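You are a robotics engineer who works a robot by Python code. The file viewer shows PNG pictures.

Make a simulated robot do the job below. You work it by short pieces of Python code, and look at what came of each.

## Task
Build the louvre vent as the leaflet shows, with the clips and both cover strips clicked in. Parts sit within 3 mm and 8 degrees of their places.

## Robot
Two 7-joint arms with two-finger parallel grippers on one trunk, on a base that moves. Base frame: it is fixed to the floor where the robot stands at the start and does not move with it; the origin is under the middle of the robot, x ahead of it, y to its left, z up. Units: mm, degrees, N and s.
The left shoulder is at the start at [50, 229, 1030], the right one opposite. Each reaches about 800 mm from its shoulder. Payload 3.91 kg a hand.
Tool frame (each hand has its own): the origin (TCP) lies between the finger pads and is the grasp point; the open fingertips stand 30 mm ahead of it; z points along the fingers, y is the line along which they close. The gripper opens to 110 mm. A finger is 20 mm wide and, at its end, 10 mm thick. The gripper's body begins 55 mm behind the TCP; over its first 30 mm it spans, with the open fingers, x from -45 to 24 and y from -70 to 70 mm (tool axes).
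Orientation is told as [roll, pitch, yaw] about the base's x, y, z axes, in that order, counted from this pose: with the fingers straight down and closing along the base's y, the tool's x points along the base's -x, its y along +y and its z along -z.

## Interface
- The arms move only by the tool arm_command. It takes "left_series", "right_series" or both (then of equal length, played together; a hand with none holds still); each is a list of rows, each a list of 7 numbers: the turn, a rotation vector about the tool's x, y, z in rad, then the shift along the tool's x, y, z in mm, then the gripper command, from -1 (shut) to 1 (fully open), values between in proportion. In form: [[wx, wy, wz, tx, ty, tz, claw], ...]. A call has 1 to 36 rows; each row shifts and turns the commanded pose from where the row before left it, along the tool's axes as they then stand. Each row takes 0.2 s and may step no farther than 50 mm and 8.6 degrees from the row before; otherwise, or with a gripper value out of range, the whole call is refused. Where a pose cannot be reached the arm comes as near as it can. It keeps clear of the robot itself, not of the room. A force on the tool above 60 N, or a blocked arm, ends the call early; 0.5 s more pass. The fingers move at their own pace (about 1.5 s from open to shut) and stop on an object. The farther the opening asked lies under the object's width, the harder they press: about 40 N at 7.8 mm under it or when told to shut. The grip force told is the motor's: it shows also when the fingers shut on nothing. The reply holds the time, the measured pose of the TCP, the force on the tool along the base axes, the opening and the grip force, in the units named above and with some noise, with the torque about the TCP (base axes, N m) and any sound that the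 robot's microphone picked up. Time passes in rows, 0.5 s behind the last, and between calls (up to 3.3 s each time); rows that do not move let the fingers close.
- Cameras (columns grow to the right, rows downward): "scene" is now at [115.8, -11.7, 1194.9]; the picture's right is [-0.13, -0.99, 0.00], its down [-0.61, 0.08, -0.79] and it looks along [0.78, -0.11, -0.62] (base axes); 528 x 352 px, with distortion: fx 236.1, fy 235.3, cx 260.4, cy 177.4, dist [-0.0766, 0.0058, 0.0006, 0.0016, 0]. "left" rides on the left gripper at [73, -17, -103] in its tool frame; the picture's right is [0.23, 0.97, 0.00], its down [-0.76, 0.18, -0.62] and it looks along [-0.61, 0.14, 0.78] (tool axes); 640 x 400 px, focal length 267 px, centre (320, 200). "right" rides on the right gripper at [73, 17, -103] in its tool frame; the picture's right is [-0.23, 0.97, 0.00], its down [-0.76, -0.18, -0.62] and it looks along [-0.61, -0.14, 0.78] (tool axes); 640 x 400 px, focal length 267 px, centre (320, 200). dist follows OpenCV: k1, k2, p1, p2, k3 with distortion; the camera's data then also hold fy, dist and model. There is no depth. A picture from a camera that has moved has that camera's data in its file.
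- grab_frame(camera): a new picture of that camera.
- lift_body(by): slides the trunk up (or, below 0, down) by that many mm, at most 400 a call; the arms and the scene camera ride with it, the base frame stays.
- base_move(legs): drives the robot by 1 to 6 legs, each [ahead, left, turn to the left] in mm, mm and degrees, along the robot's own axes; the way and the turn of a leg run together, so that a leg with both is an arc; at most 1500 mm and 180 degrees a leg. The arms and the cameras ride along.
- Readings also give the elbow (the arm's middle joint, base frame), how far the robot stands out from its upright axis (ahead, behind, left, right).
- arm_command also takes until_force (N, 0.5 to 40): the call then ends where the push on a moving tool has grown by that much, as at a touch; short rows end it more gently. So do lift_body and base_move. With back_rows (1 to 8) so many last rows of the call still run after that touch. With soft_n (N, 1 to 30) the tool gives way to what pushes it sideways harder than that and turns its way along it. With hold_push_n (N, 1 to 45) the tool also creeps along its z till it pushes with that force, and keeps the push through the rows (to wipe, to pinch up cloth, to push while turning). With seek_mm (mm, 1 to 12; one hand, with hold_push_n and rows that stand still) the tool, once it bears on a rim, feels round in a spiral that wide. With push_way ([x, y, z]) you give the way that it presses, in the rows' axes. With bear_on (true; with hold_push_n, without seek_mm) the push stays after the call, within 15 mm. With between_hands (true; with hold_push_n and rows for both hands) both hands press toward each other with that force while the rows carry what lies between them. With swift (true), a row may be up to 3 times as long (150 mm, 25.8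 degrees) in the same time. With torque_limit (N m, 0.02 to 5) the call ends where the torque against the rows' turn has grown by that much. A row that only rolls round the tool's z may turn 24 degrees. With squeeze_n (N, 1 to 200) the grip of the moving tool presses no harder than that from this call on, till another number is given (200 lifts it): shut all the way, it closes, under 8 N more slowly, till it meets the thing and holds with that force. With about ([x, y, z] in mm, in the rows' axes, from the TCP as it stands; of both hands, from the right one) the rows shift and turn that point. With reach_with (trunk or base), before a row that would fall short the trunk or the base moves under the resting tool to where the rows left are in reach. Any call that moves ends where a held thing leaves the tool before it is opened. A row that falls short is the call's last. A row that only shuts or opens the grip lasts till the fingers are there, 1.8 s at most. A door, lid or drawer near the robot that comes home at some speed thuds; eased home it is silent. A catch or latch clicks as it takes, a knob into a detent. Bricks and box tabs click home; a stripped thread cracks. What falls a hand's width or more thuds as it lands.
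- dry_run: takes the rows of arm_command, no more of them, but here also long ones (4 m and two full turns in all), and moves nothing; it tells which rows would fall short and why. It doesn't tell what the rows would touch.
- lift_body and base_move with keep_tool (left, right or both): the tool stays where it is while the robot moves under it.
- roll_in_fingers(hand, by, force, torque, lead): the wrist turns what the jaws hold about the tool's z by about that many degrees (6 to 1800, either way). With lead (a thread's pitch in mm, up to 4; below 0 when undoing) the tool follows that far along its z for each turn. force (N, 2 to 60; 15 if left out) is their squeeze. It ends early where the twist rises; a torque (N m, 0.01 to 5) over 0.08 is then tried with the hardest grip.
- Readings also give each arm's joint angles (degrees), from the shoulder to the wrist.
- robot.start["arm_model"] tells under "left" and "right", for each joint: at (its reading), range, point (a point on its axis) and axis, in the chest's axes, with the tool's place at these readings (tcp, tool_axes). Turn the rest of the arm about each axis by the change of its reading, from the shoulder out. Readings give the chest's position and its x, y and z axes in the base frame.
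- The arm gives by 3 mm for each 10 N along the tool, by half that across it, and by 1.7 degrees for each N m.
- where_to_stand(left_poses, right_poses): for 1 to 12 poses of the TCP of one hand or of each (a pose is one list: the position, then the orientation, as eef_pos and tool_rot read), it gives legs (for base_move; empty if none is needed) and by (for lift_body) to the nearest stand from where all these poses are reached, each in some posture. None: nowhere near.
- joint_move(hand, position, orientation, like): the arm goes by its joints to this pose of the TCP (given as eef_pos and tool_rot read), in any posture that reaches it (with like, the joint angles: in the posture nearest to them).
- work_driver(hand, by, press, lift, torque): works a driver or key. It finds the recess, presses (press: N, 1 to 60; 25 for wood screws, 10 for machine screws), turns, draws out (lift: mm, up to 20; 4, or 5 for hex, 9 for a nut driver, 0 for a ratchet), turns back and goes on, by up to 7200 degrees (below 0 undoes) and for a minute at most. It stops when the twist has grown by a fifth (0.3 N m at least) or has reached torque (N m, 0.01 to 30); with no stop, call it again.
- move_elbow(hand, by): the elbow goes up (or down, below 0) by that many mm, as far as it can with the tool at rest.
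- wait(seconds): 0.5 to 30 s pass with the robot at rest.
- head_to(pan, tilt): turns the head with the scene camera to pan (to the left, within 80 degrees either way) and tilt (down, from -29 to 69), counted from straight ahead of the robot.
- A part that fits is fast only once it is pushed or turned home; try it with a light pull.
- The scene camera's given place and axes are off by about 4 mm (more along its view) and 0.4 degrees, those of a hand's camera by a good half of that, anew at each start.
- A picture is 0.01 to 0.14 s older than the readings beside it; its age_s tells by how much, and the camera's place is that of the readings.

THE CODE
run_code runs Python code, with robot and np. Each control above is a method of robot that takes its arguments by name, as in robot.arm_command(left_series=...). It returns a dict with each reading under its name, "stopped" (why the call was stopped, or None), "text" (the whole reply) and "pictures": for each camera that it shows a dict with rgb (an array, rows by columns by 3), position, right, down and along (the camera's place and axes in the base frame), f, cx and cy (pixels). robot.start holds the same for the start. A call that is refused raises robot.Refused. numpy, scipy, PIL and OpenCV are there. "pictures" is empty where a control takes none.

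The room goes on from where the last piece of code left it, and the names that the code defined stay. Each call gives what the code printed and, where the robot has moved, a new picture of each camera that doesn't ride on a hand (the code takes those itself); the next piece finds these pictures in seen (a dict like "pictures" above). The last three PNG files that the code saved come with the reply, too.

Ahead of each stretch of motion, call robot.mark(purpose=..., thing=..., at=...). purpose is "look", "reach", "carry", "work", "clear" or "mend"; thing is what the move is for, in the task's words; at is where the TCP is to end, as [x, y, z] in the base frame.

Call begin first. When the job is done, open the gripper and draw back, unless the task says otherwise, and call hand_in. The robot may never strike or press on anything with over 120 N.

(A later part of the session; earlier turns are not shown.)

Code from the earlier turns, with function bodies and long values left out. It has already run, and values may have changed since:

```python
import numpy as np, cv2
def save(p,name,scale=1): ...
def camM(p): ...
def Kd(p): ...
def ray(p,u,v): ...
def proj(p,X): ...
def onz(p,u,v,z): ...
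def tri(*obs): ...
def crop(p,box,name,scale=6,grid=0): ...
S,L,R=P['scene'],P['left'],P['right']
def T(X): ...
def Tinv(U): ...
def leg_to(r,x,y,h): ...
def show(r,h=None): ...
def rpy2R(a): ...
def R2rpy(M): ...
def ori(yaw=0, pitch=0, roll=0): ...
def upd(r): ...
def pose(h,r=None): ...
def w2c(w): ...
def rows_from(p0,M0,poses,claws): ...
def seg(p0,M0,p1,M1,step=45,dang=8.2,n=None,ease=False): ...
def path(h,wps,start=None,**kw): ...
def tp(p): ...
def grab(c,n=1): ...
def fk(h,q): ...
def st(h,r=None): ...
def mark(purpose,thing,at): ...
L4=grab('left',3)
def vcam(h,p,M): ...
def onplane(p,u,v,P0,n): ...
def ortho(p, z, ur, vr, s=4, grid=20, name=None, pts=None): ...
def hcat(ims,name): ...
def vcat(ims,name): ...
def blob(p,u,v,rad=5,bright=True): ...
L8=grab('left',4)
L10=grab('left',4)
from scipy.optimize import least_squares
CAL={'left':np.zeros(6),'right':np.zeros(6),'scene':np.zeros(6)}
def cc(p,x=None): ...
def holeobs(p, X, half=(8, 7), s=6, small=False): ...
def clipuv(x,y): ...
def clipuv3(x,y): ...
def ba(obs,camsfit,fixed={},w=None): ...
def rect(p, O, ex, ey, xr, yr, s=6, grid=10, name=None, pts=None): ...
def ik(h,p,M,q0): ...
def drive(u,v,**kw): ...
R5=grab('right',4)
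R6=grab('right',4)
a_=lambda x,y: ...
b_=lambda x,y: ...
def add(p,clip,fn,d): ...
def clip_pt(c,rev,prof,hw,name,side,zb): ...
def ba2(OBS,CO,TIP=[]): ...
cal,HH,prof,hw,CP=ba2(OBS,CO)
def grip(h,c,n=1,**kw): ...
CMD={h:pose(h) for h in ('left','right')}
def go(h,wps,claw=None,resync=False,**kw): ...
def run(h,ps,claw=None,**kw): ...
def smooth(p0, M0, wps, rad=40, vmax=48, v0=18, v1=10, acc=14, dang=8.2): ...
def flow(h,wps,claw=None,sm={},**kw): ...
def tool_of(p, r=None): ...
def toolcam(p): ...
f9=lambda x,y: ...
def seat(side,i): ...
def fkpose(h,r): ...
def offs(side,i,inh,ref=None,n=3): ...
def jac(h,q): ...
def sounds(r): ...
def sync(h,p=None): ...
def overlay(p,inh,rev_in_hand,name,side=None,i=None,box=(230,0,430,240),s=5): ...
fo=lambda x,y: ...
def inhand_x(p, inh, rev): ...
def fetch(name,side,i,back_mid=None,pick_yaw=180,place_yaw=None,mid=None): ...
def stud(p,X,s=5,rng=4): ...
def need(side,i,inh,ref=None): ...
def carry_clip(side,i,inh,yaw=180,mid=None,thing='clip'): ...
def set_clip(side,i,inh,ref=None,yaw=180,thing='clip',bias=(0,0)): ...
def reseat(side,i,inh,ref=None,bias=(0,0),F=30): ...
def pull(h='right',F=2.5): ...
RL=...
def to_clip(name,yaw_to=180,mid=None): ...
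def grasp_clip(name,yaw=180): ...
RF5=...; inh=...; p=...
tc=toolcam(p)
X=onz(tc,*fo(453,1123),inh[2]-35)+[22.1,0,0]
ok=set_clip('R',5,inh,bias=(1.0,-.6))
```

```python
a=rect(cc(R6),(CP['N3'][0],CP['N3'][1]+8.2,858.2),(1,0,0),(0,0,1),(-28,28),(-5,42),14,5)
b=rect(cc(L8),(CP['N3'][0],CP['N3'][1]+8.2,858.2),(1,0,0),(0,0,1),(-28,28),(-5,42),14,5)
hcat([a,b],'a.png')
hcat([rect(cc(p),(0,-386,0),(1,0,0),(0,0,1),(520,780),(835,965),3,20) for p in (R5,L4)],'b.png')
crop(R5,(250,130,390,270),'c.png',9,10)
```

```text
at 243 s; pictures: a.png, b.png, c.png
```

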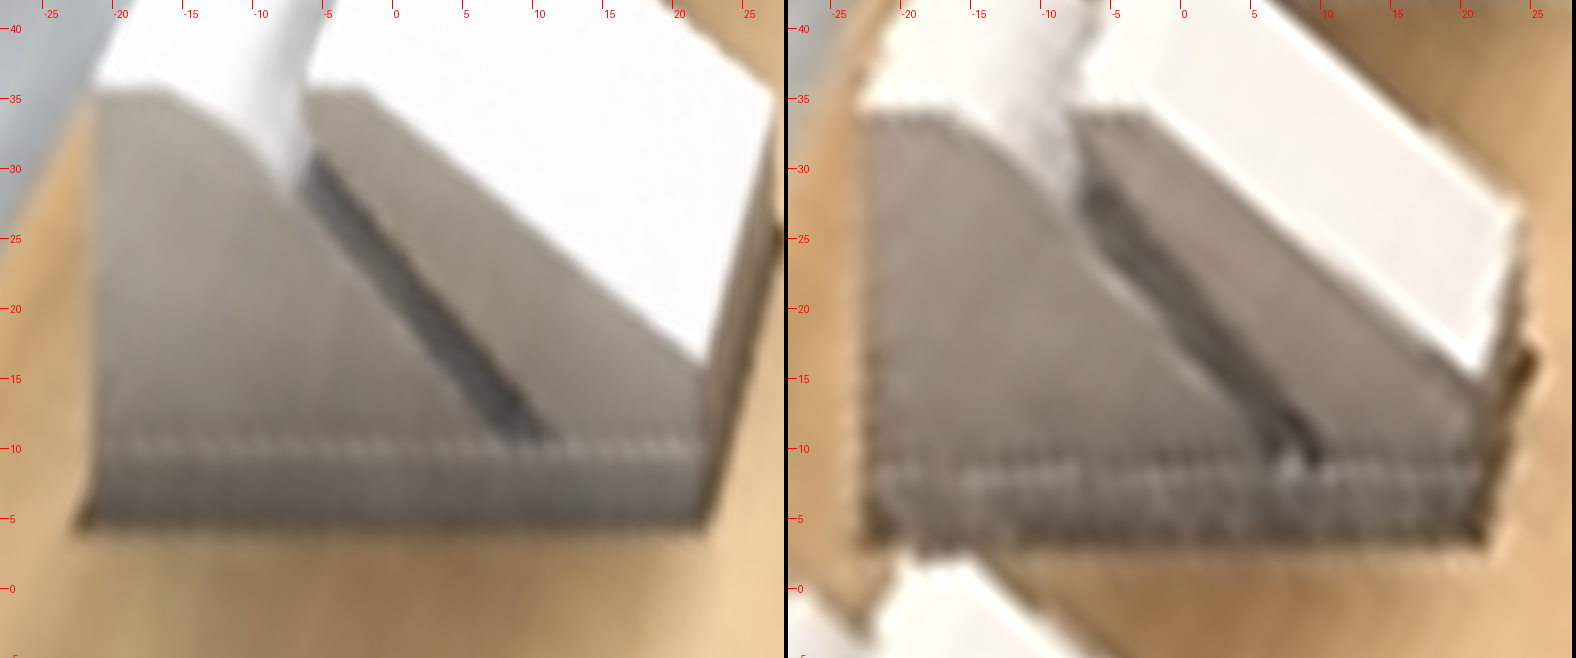

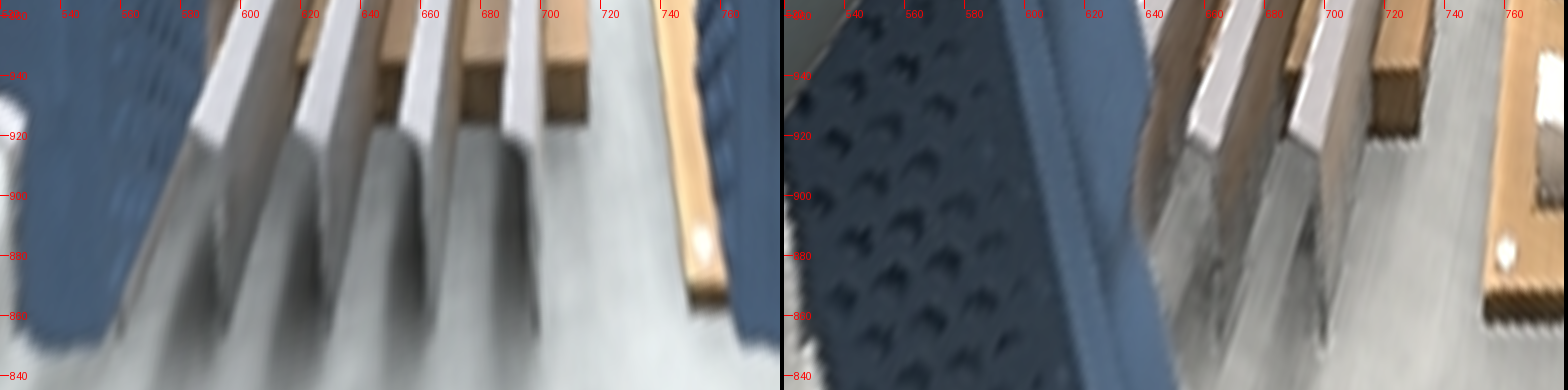

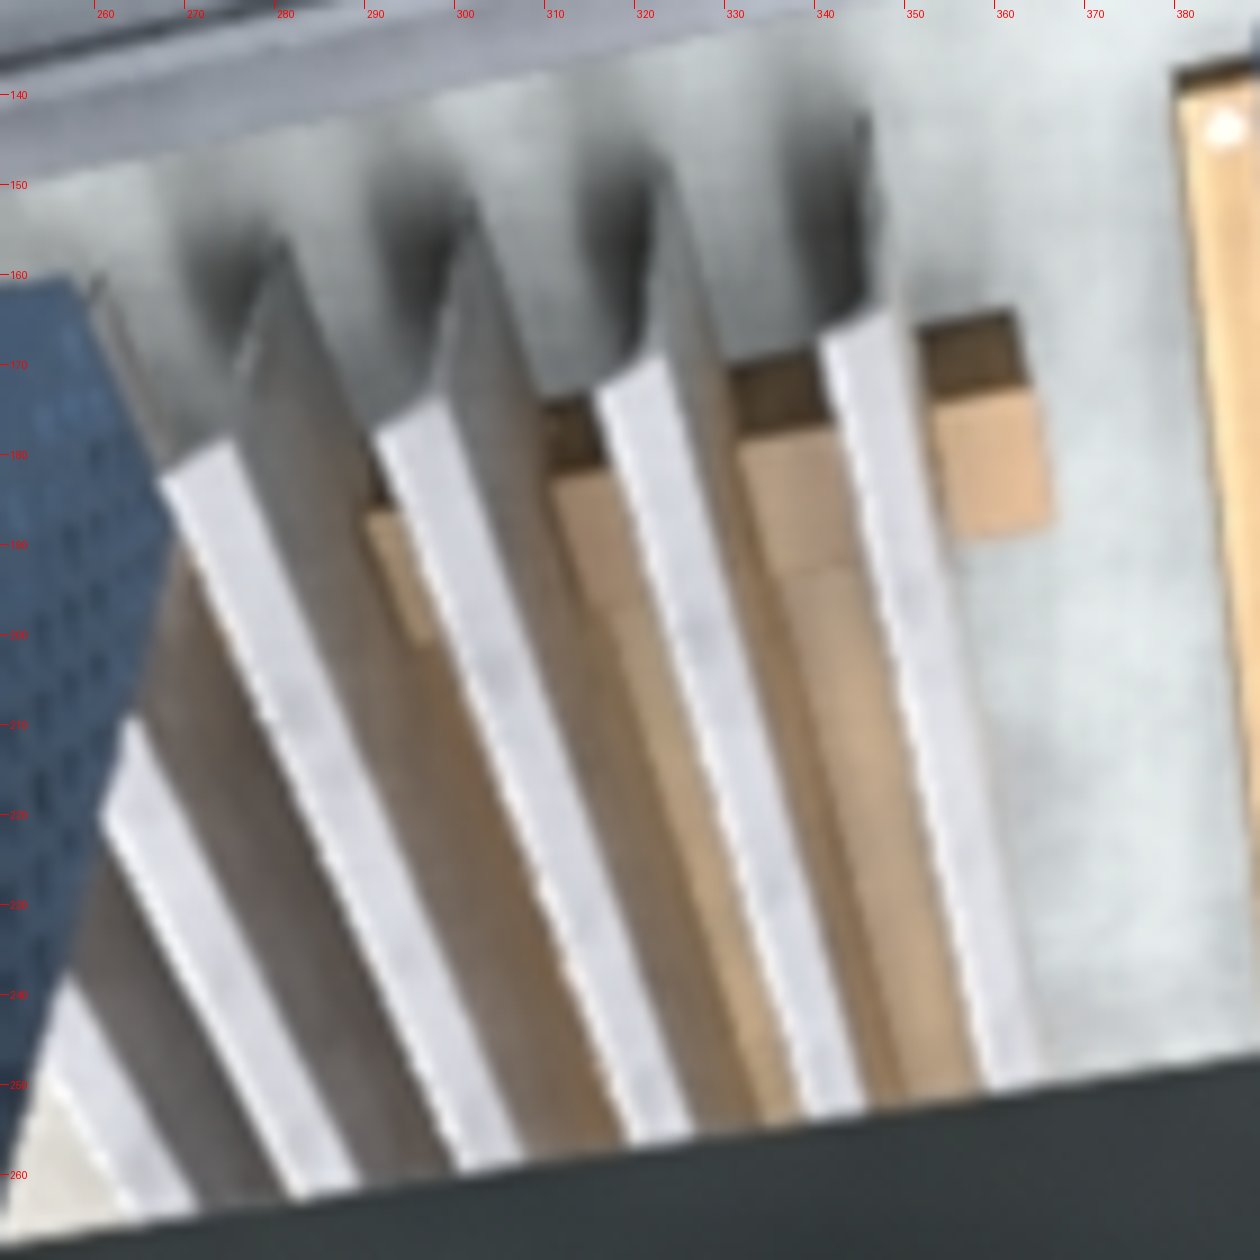

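```python
Sx=grab('scene',6); q,M=pose('right')
a=rect(cc(Sx),q+[-24,0,0],(0,-1,0),(0,0,1),(-110,110),(-40,220),3.5,10)
b=rect(S,(475.6-24,71.3,1140.8),(0,-1,0),(0,0,1),(-110,110),(-40,100),3.5,10)
hcat([a,b],'a.png')
tc=toolcam(RF5)
for n,uv in [('plate L',(240/2,576/2)),('plate R',(1102/2,447/2)),('plate L2',(142/2,722/2)),('plate R2',(1256/2,601/2))]:
    print(n,onz(tc,*uv,-55),onplane(tc,*uv,(24,0,0),np.array([1.,0,0])))
crop(Sx,(230,100,330,230),'b.png',8,10)
```

```text
plate L [ 19.99 -58.94 -55.  ] [ 24.   -53.5  -58.33]
plate R [ 20.08  57.73 -55.  ] [ 24.    54.66 -58.27]
plate L2 [ -22.26 -116.52  -55.  ] [ 24.   -53.62 -76.69]
plate R2 [-21.46  90.74 -55.  ] [ 24.    54.98 -76.49]
at 243 s; pictures: a.png, b.png
```

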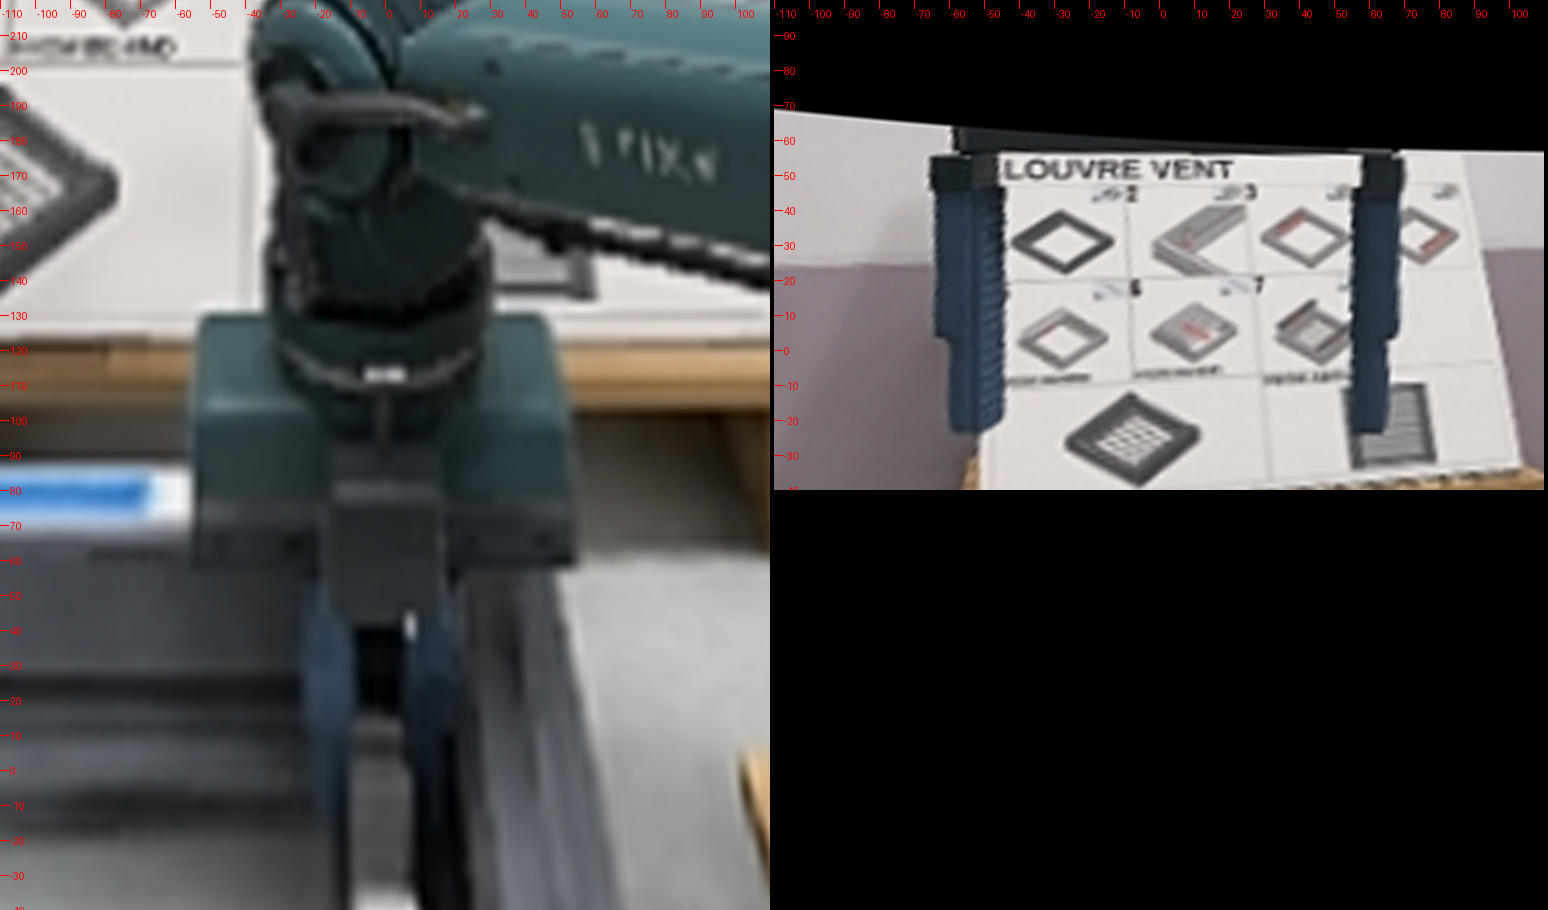

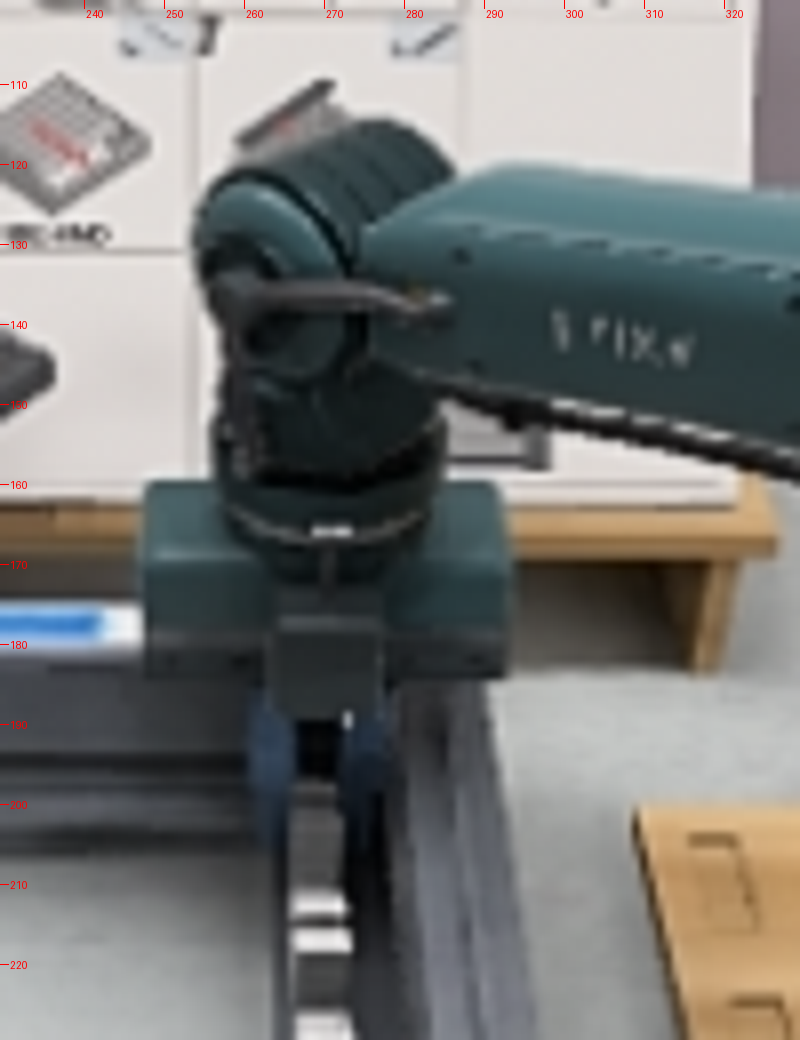

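```python
p0,M0=CMD['right']
mark('clear','clip',[835,-300,1020])
grip('right',w2c(21))
ps=smooth(p0,M0,[(p0+[0,1,100],M0,30),((820,-330,1025),ori(225))],v1=20)
r=run('right',ps,[w2c(21 if q[2]<985 else 26) for q,_ in ps]); st('right')
mark('reach','slat',[600,-360,1005])
r=drive(150,-150); sync('right'); sync('left')
r=flow('right',[((610,-365,1005),ori(270))]); r=upd(robot.wait(seconds=.5)); st('right')
RS1=grab('right',6); save(RS1,'a.png',2.2)
SS1=grab('scene',6); save(SS1,'b.png',2.5)
```

```text
err [ 2.1   1.22 -2.9 ] [0.07 0.07 0.1 ]
right t 246.4 pos [ 822.1  -328.78 1022.1 ] rpy [  -0.1    0.  -134.9] F [-0.34 -1.26  0.2 ] tq [-0.02, 0.04, 0.02] w 26.0 gf 0.1 q [100.9, 20.8, -100.5, 76.3, -78.5, 86.0, 9.1] stop None
    right joints allow a turn about the tool's z of: [180.0, -180.0]
leg [-138.1   89.5    0. ] base [ 153.66 -150.85    0.  ] 19.3 chest [ 151.51 -150.62 1177.6 ] None
   err [0.97 1.08 3.7 ] [-0.1 -0.1 -0.2]
right t 251.0 pos [ 610.78 -363.85 1008.5 ] rpy [  0.1  -0.1 -90.2] F [-0.79 -0.14  0.  ] tq [-0.04, -0.02, 0.01] w 26.0 gf 0.1 q [100.6, 47.3, -100.1, 102.8, -83.6, 86.2, -35.4] stop None
at 251 s; pictures: scene, a.png, b.png
```

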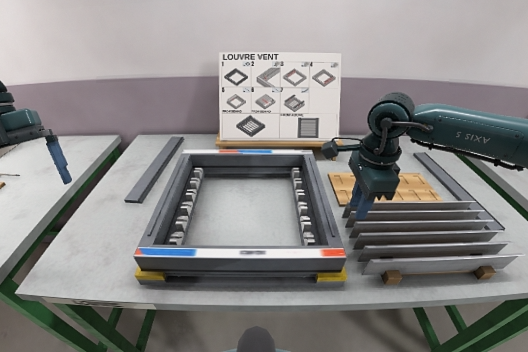

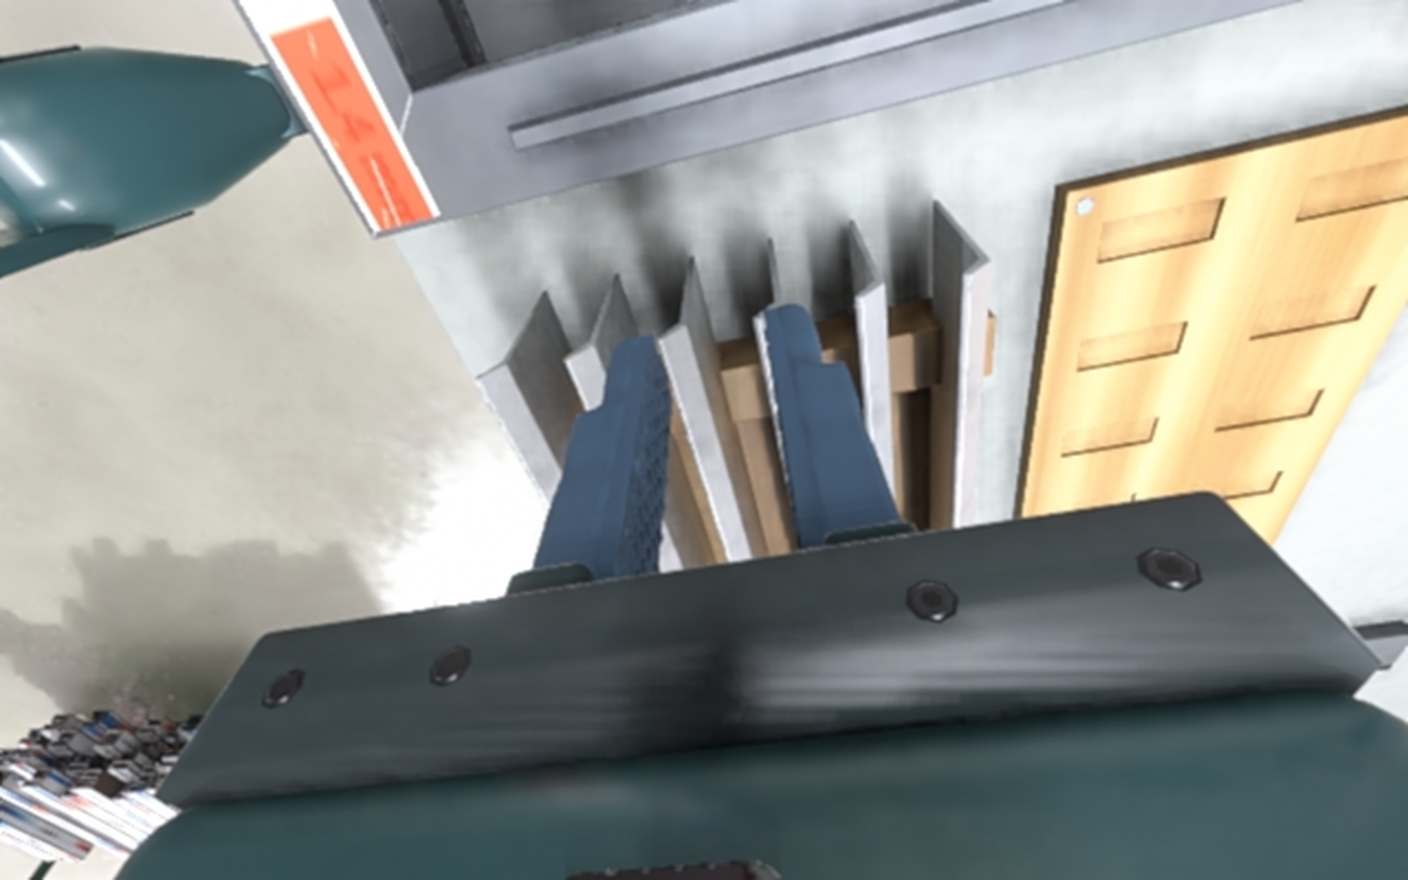

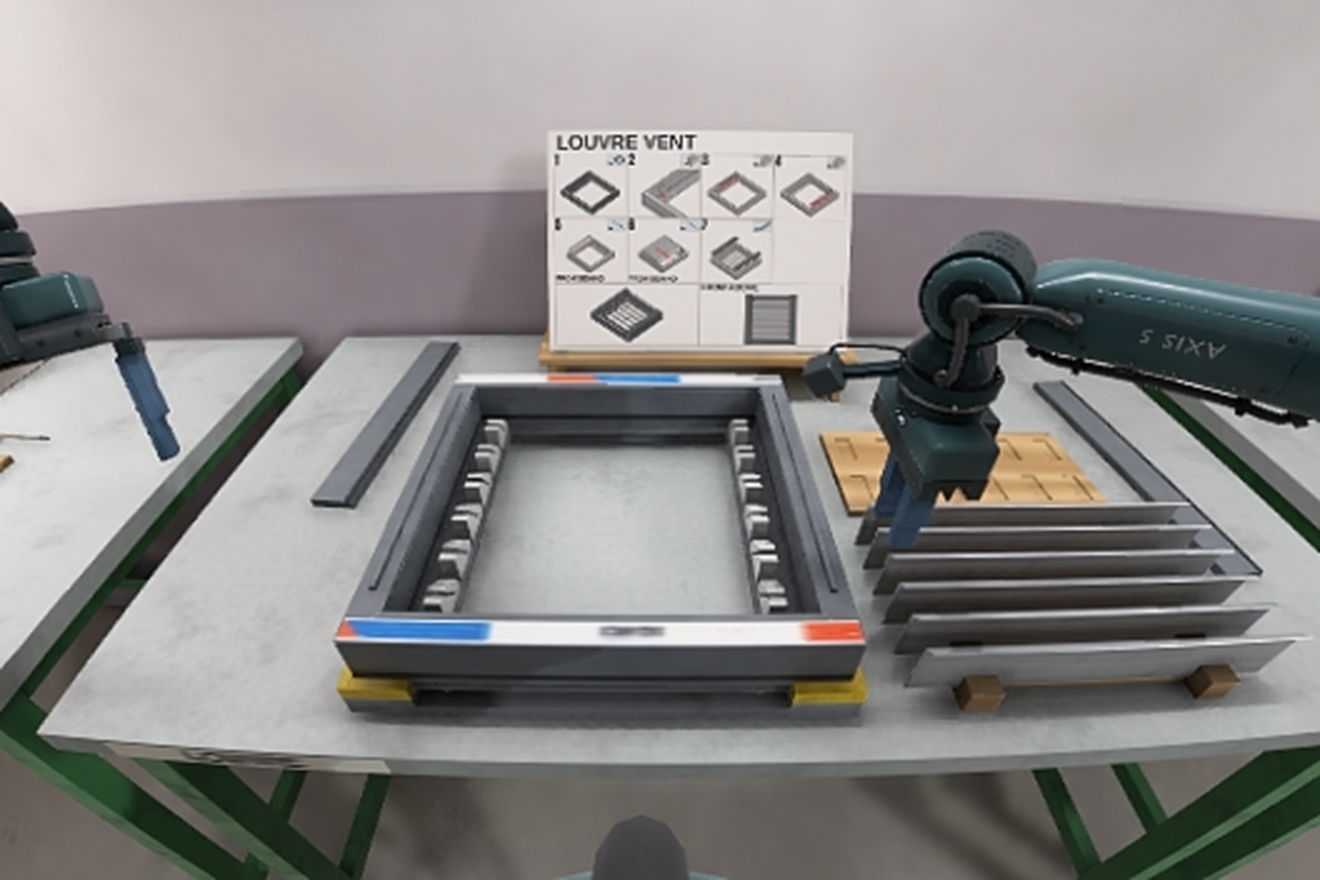

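```python
crop(RS1,(210,80,340,200),'a.png',10,10)
crop(RS1,(335,80,465,200),'b.png',10,10)
crop(SS1,(335,190,528,290),'c.png',8,10)
```

```text
at 251 s; pictures: a.png, b.png, c.png
```

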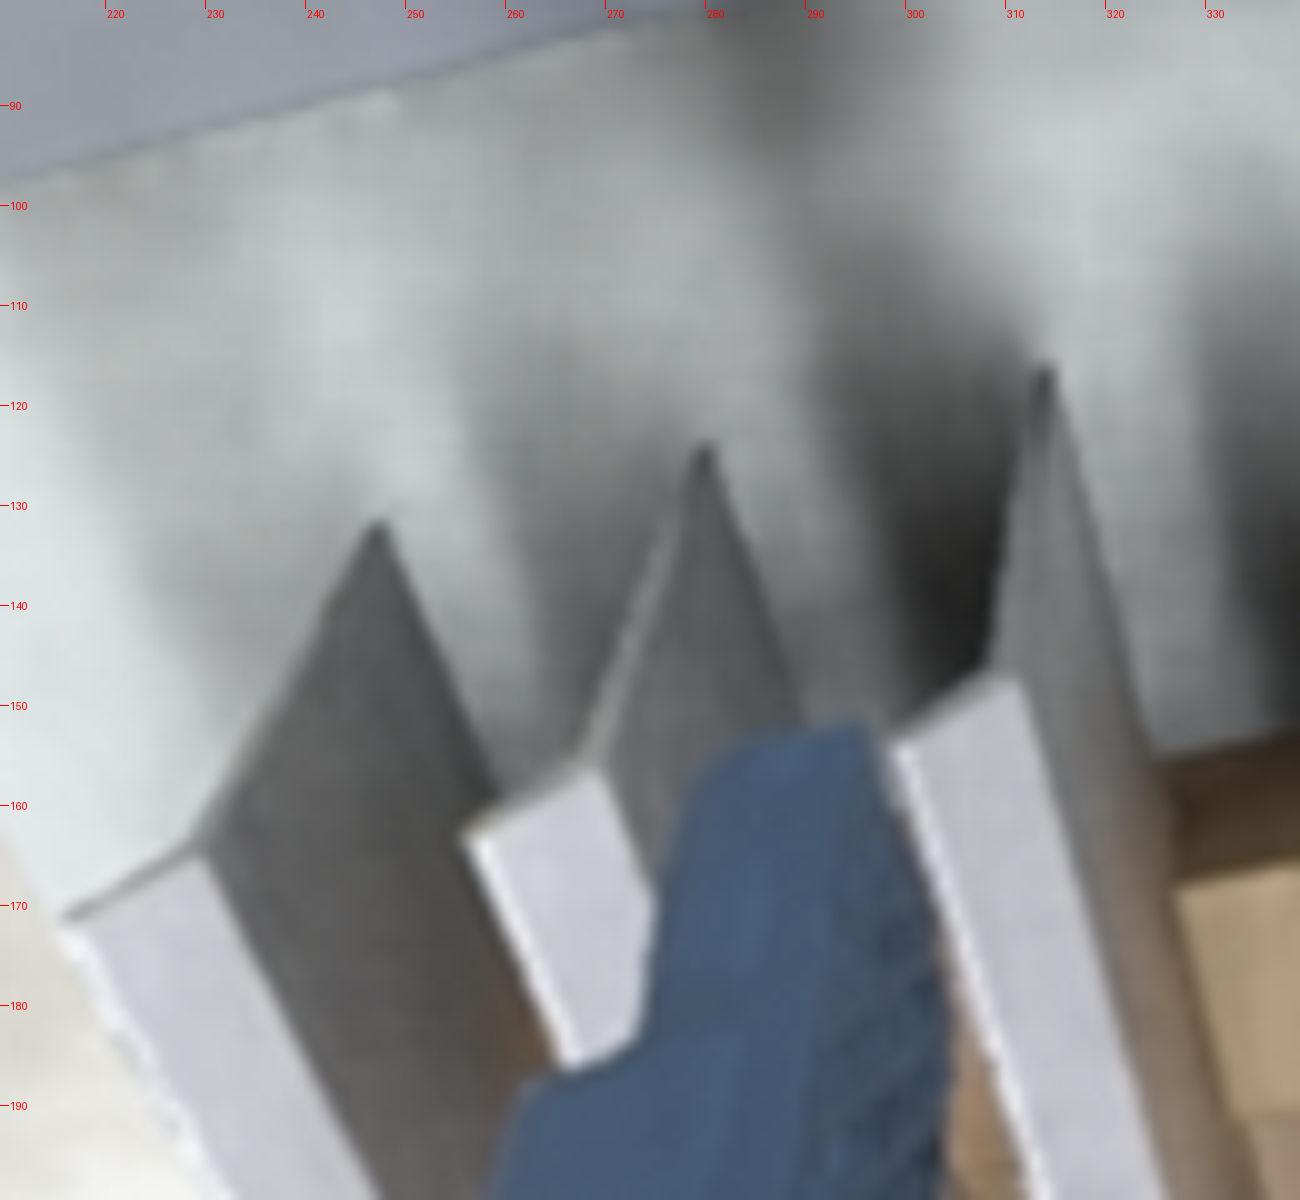

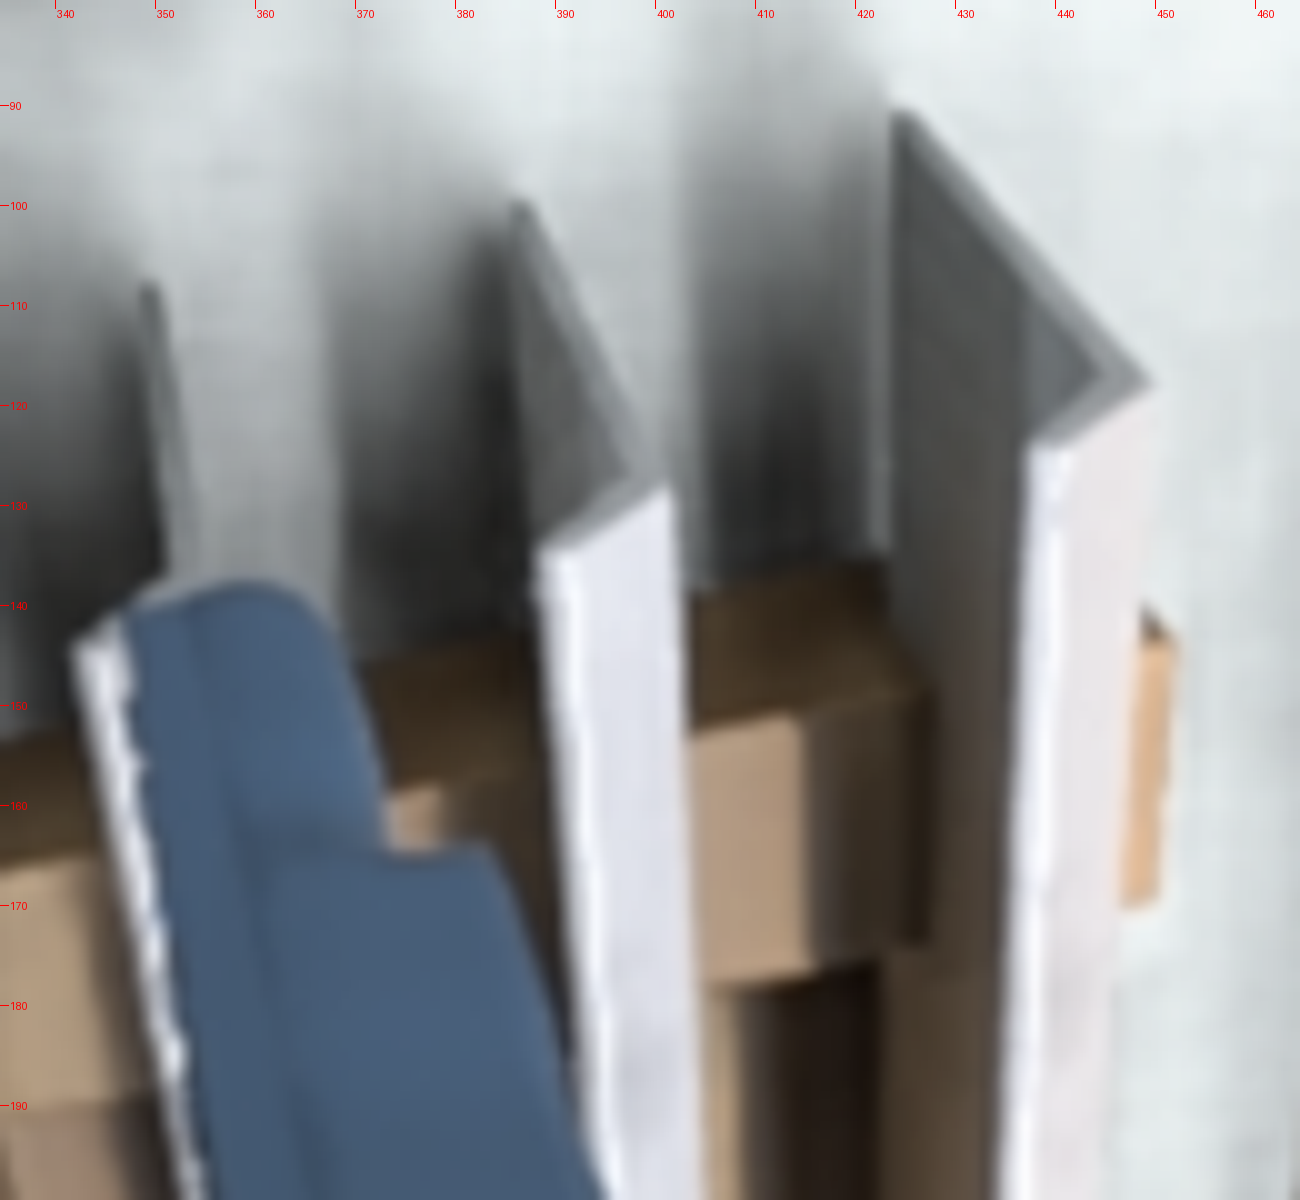

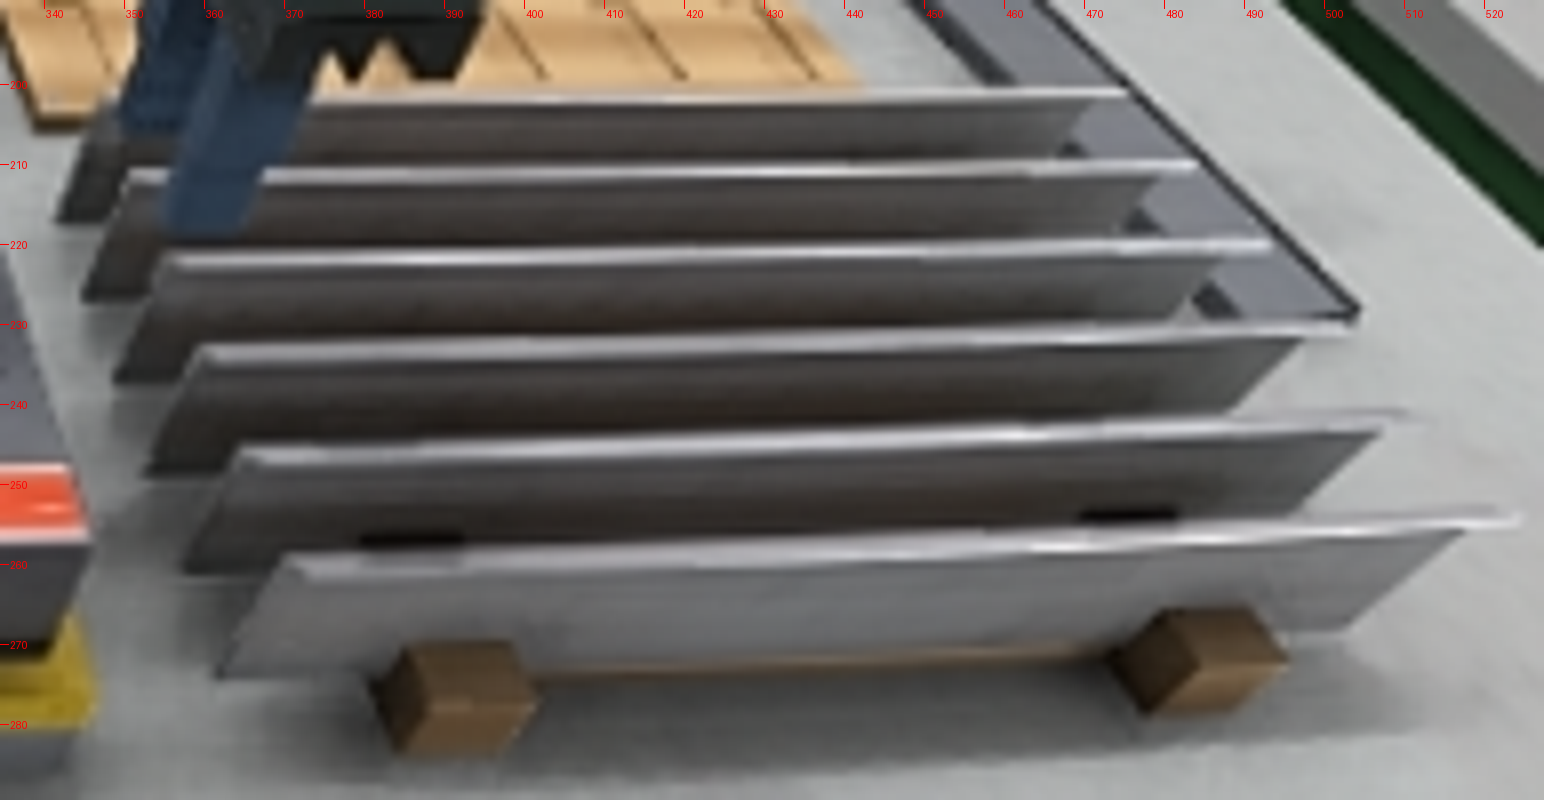

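```python
def cf(x0,y0,s): return lambda x,y:(x0+x/s-.5,y0+y/s-.5)
SO=[]
def adds(p,fn,items):
    for (i,pt,end),xy in items.items(): SO.append((p,i,pt,end,fn(*xy)))
adds(RS1,cf(210,80,10),{(0,'b','L'):(380,520),(0,'k','L'):(205,856),(0,'t','L'):(85,925),(1,'b','L'):(705,441),(1,'k','L'):(603,768),(1,'t','L'):(490,836),(2,'b','L'):(1046,364),(2,'k','L'):(1020,678),(2,'t','L'):(912,745)})
adds(RS1,cf(335,80,10),{(3,'b','L'):(150,282),(4,'b','L'):(522,199),(4,'k','L'):(672,485),(4,'t','L'):(574,551),(5,'b','L'):(905,108),(5,'k','L'):(1155,383),(5,'t','L'):(1062,448)})
adds(R5,cf(250,130,9),{(5,'b','L'):(865,113),(5,'k','L'):(888,312),(5,'t','L'):(828,340),(4,'k','L'):(664,358),(4,'t','L'):(603,385),(3,'k','L'):(443,397),(3,'t','L'):(382,430),(2,'k','L'):(232,440),(2,'t','L'):(168,478),(2,'b','L'):(283,233),(3,'b','L'):(471,195)})
adds(SS1,cf(335,190,8),{(0,'b','L'):(215,678),(1,'b','L'):(181,574),(2,'b','L'):(143,477),(3,'b','L'):(111,384),(4,'b','L'):(80,301),(5,'b','L'):(53,222),(0,'t','R'):(1524,520),(3,'t','R'):(1275,244),(4,'t','R'):(1200,166),(5,'t','R'):(1130,95),(0,'b','R'):(1345,631)})
adds(L10,cf(480,190,9),{(5,'k','R'):(1047,708),(5,'t','R'):(1012,740),(4,'k','R'):(892,720),(4,'t','R'):(860,750),(3,'k','R'):(748,738),(3,'t','R'):(717,767),(2,'k','R'):(614,755),(2,'t','R'):(585,778),(1,'k','R'):(487,768),(1,'t','R'):(457,790),(3,'k','L'):(492,325),(3,'t','L'):(455,365),(1,'k','L'):(153,390),(1,'t','L'):(118,430)})
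adds(L8,cf(0,0,2.2),{(5,'k','R'):(1378,643),(5,'t','R'):(1377,662),(4,'k','R'):(1337,672),(4,'t','R'):(1337,692),(3,'k','R'):(1300,702),(3,'t','R'):(1300,720),(2,'k','R'):(1265,730),(2,'t','R'):(1265,744)})
def slat_pt(x,i,pt,end):
    u0,pit,zb,vc,Ln,yaw,ku,kz,tu,tz=x[:10]
    du,dz={'b':(0,0),'k':(ku,kz),'t':(ku+tu,kz+tz)}[pt]; y=Ln/2*(1 if end=='L' else -1); a=np.radians(yaw)
    xx=(i-2.5)*pit+du
    return np.array([u0+xx*np.cos(a)-y*np.sin(a),vc+xx*np.sin(a)+y*np.cos(a),zb+dz])
pics=[RS1,R5,SS1,L10,L8]
def f(x):
    res=[]
    for j,p in enumerate(pics):
        q=cc(p,CAL[p['cam']]+x[10+6*j:16+6*j]); oo=[o for o in SO if o[0] is p]
        res+=list(((proj(q,[slat_pt(x,*o[1:4]) for o in oo])-np.array([o[4] for o in oo]))/.4).ravel())
    return np.r_[res,(x[10:].reshape(-1,6)/[.8,.8,.8,.1,.1,.1]).ravel()]
s=least_squares(f,np.r_[[613,34.5,853,-560,350,0,-2,62,-8,5],np.zeros(30)],loss='soft_l1'); SX=s.x
print(dict(zip('u0 pit zb vc L yaw ku kz tu tz'.split(),SX[:10].round(2))),np.sqrt(np.mean(s.fun**2))); print(SX[10:].reshape(-1,6))
rect(cc(RS1,CAL['right']+SX[10:16]),(0,SX[3]+SX[4]/2,0),(1,0,0),(0,0,1),(510,720),(845,935),7,10,'a.png')
```

```text
{'u0': np.float64(612.97), 'pit': np.float64(33.8), 'zb': np.float64(861.58), 'vc': np.float64(-557.72), 'L': np.float64(354.1), 'yaw': np.float64(-0.27), 'ku': np.float64(-1.0), 'kz': np.float64(62.26), 'tu': np.float64(-8.7), 'tz': np.float64(7.05)} 2.2622510735434047
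[[ -0.72   0.04  -0.33  -0.04  -0.05   0.19]
 [ -0.42  -0.24   0.03   0.02  -0.04   0.  ]
 [  0.12   0.06   0.35  -0.01  -0.04  -0.05]
 [ -0.23   0.4    0.22  -0.09  -0.13   0.15]
 [  0.64 -15.98  -0.52   0.41   1.65  -0.27]]
at 251 s; pictures: a.png
```

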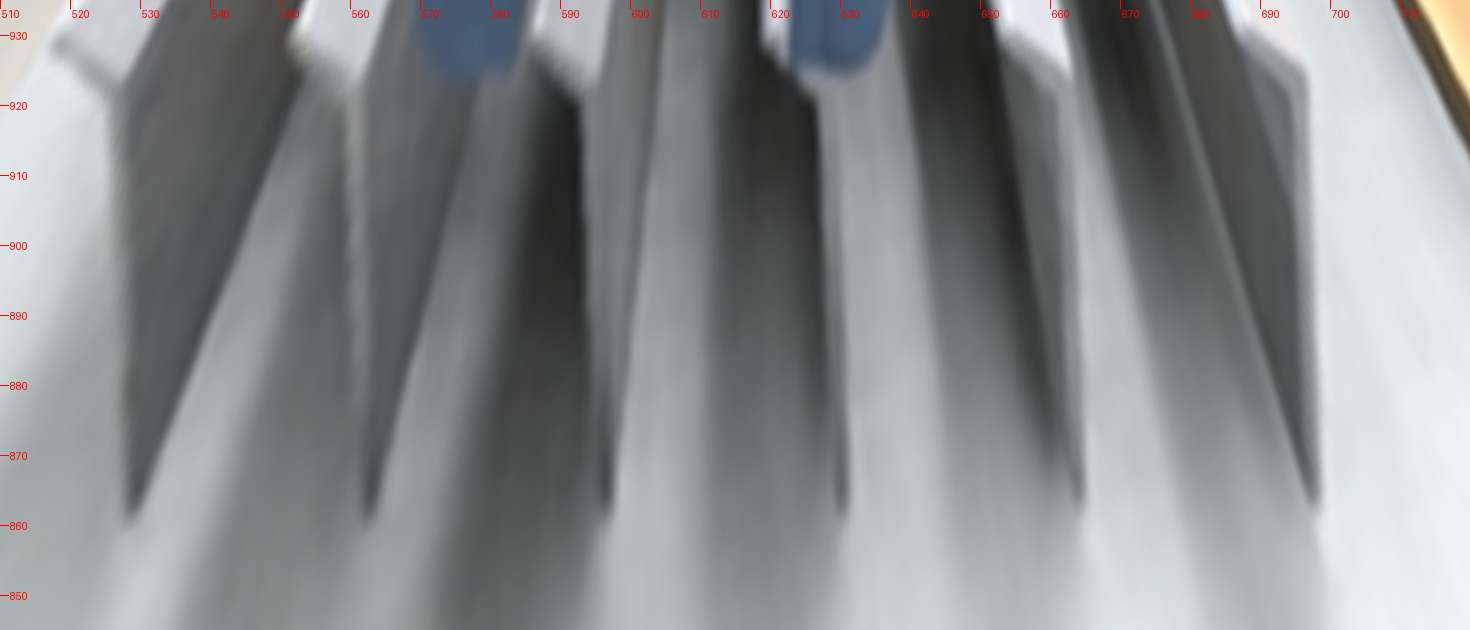

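```python
SO=[(o[0],o[1]-1,*o[2:]) if o[0] is L8 else o for o in SO]
s=least_squares(f,np.r_[SX[:10],np.zeros(30)],loss='soft_l1'); SX=s.x
print(dict(zip('u0 pit zb vc L yaw ku kz tu tz'.split(),SX[:10].round(2).tolist())),np.sqrt(np.mean(s.fun**2))); print(SX[10:].reshape(-1,6))
crop(RS1,(100,0,260,120),'a.png',8,10)
crop(R5,(170,100,260,170),'b.png',10,10)
crop(RL,(0,40,130,160),'c.png',9,10)
```

```text
{'u0': 614.16, 'pit': 34.1, 'zb': 859.26, 'vc': -559.87, 'L': 355.84, 'yaw': -0.2, 'ku': -1.05, 'kz': 62.71, 'tu': -8.76, 'tz': 7.09} 0.7070201929822296
[[ 0.19  0.02 -0.06 -0.06  0.01  0.15]
 [ 0.54 -0.35 -0.14  0.03  0.05  0.01]
 [ 0.18  0.22  0.13 -0.04 -0.02 -0.08]
 [-0.5   0.    0.14 -0.06 -0.05  0.08]
 [ 0.19  0.53 -0.07 -0.05  0.04  0.04]]
at 251 s; pictures: a.png, b.png, c.png
```

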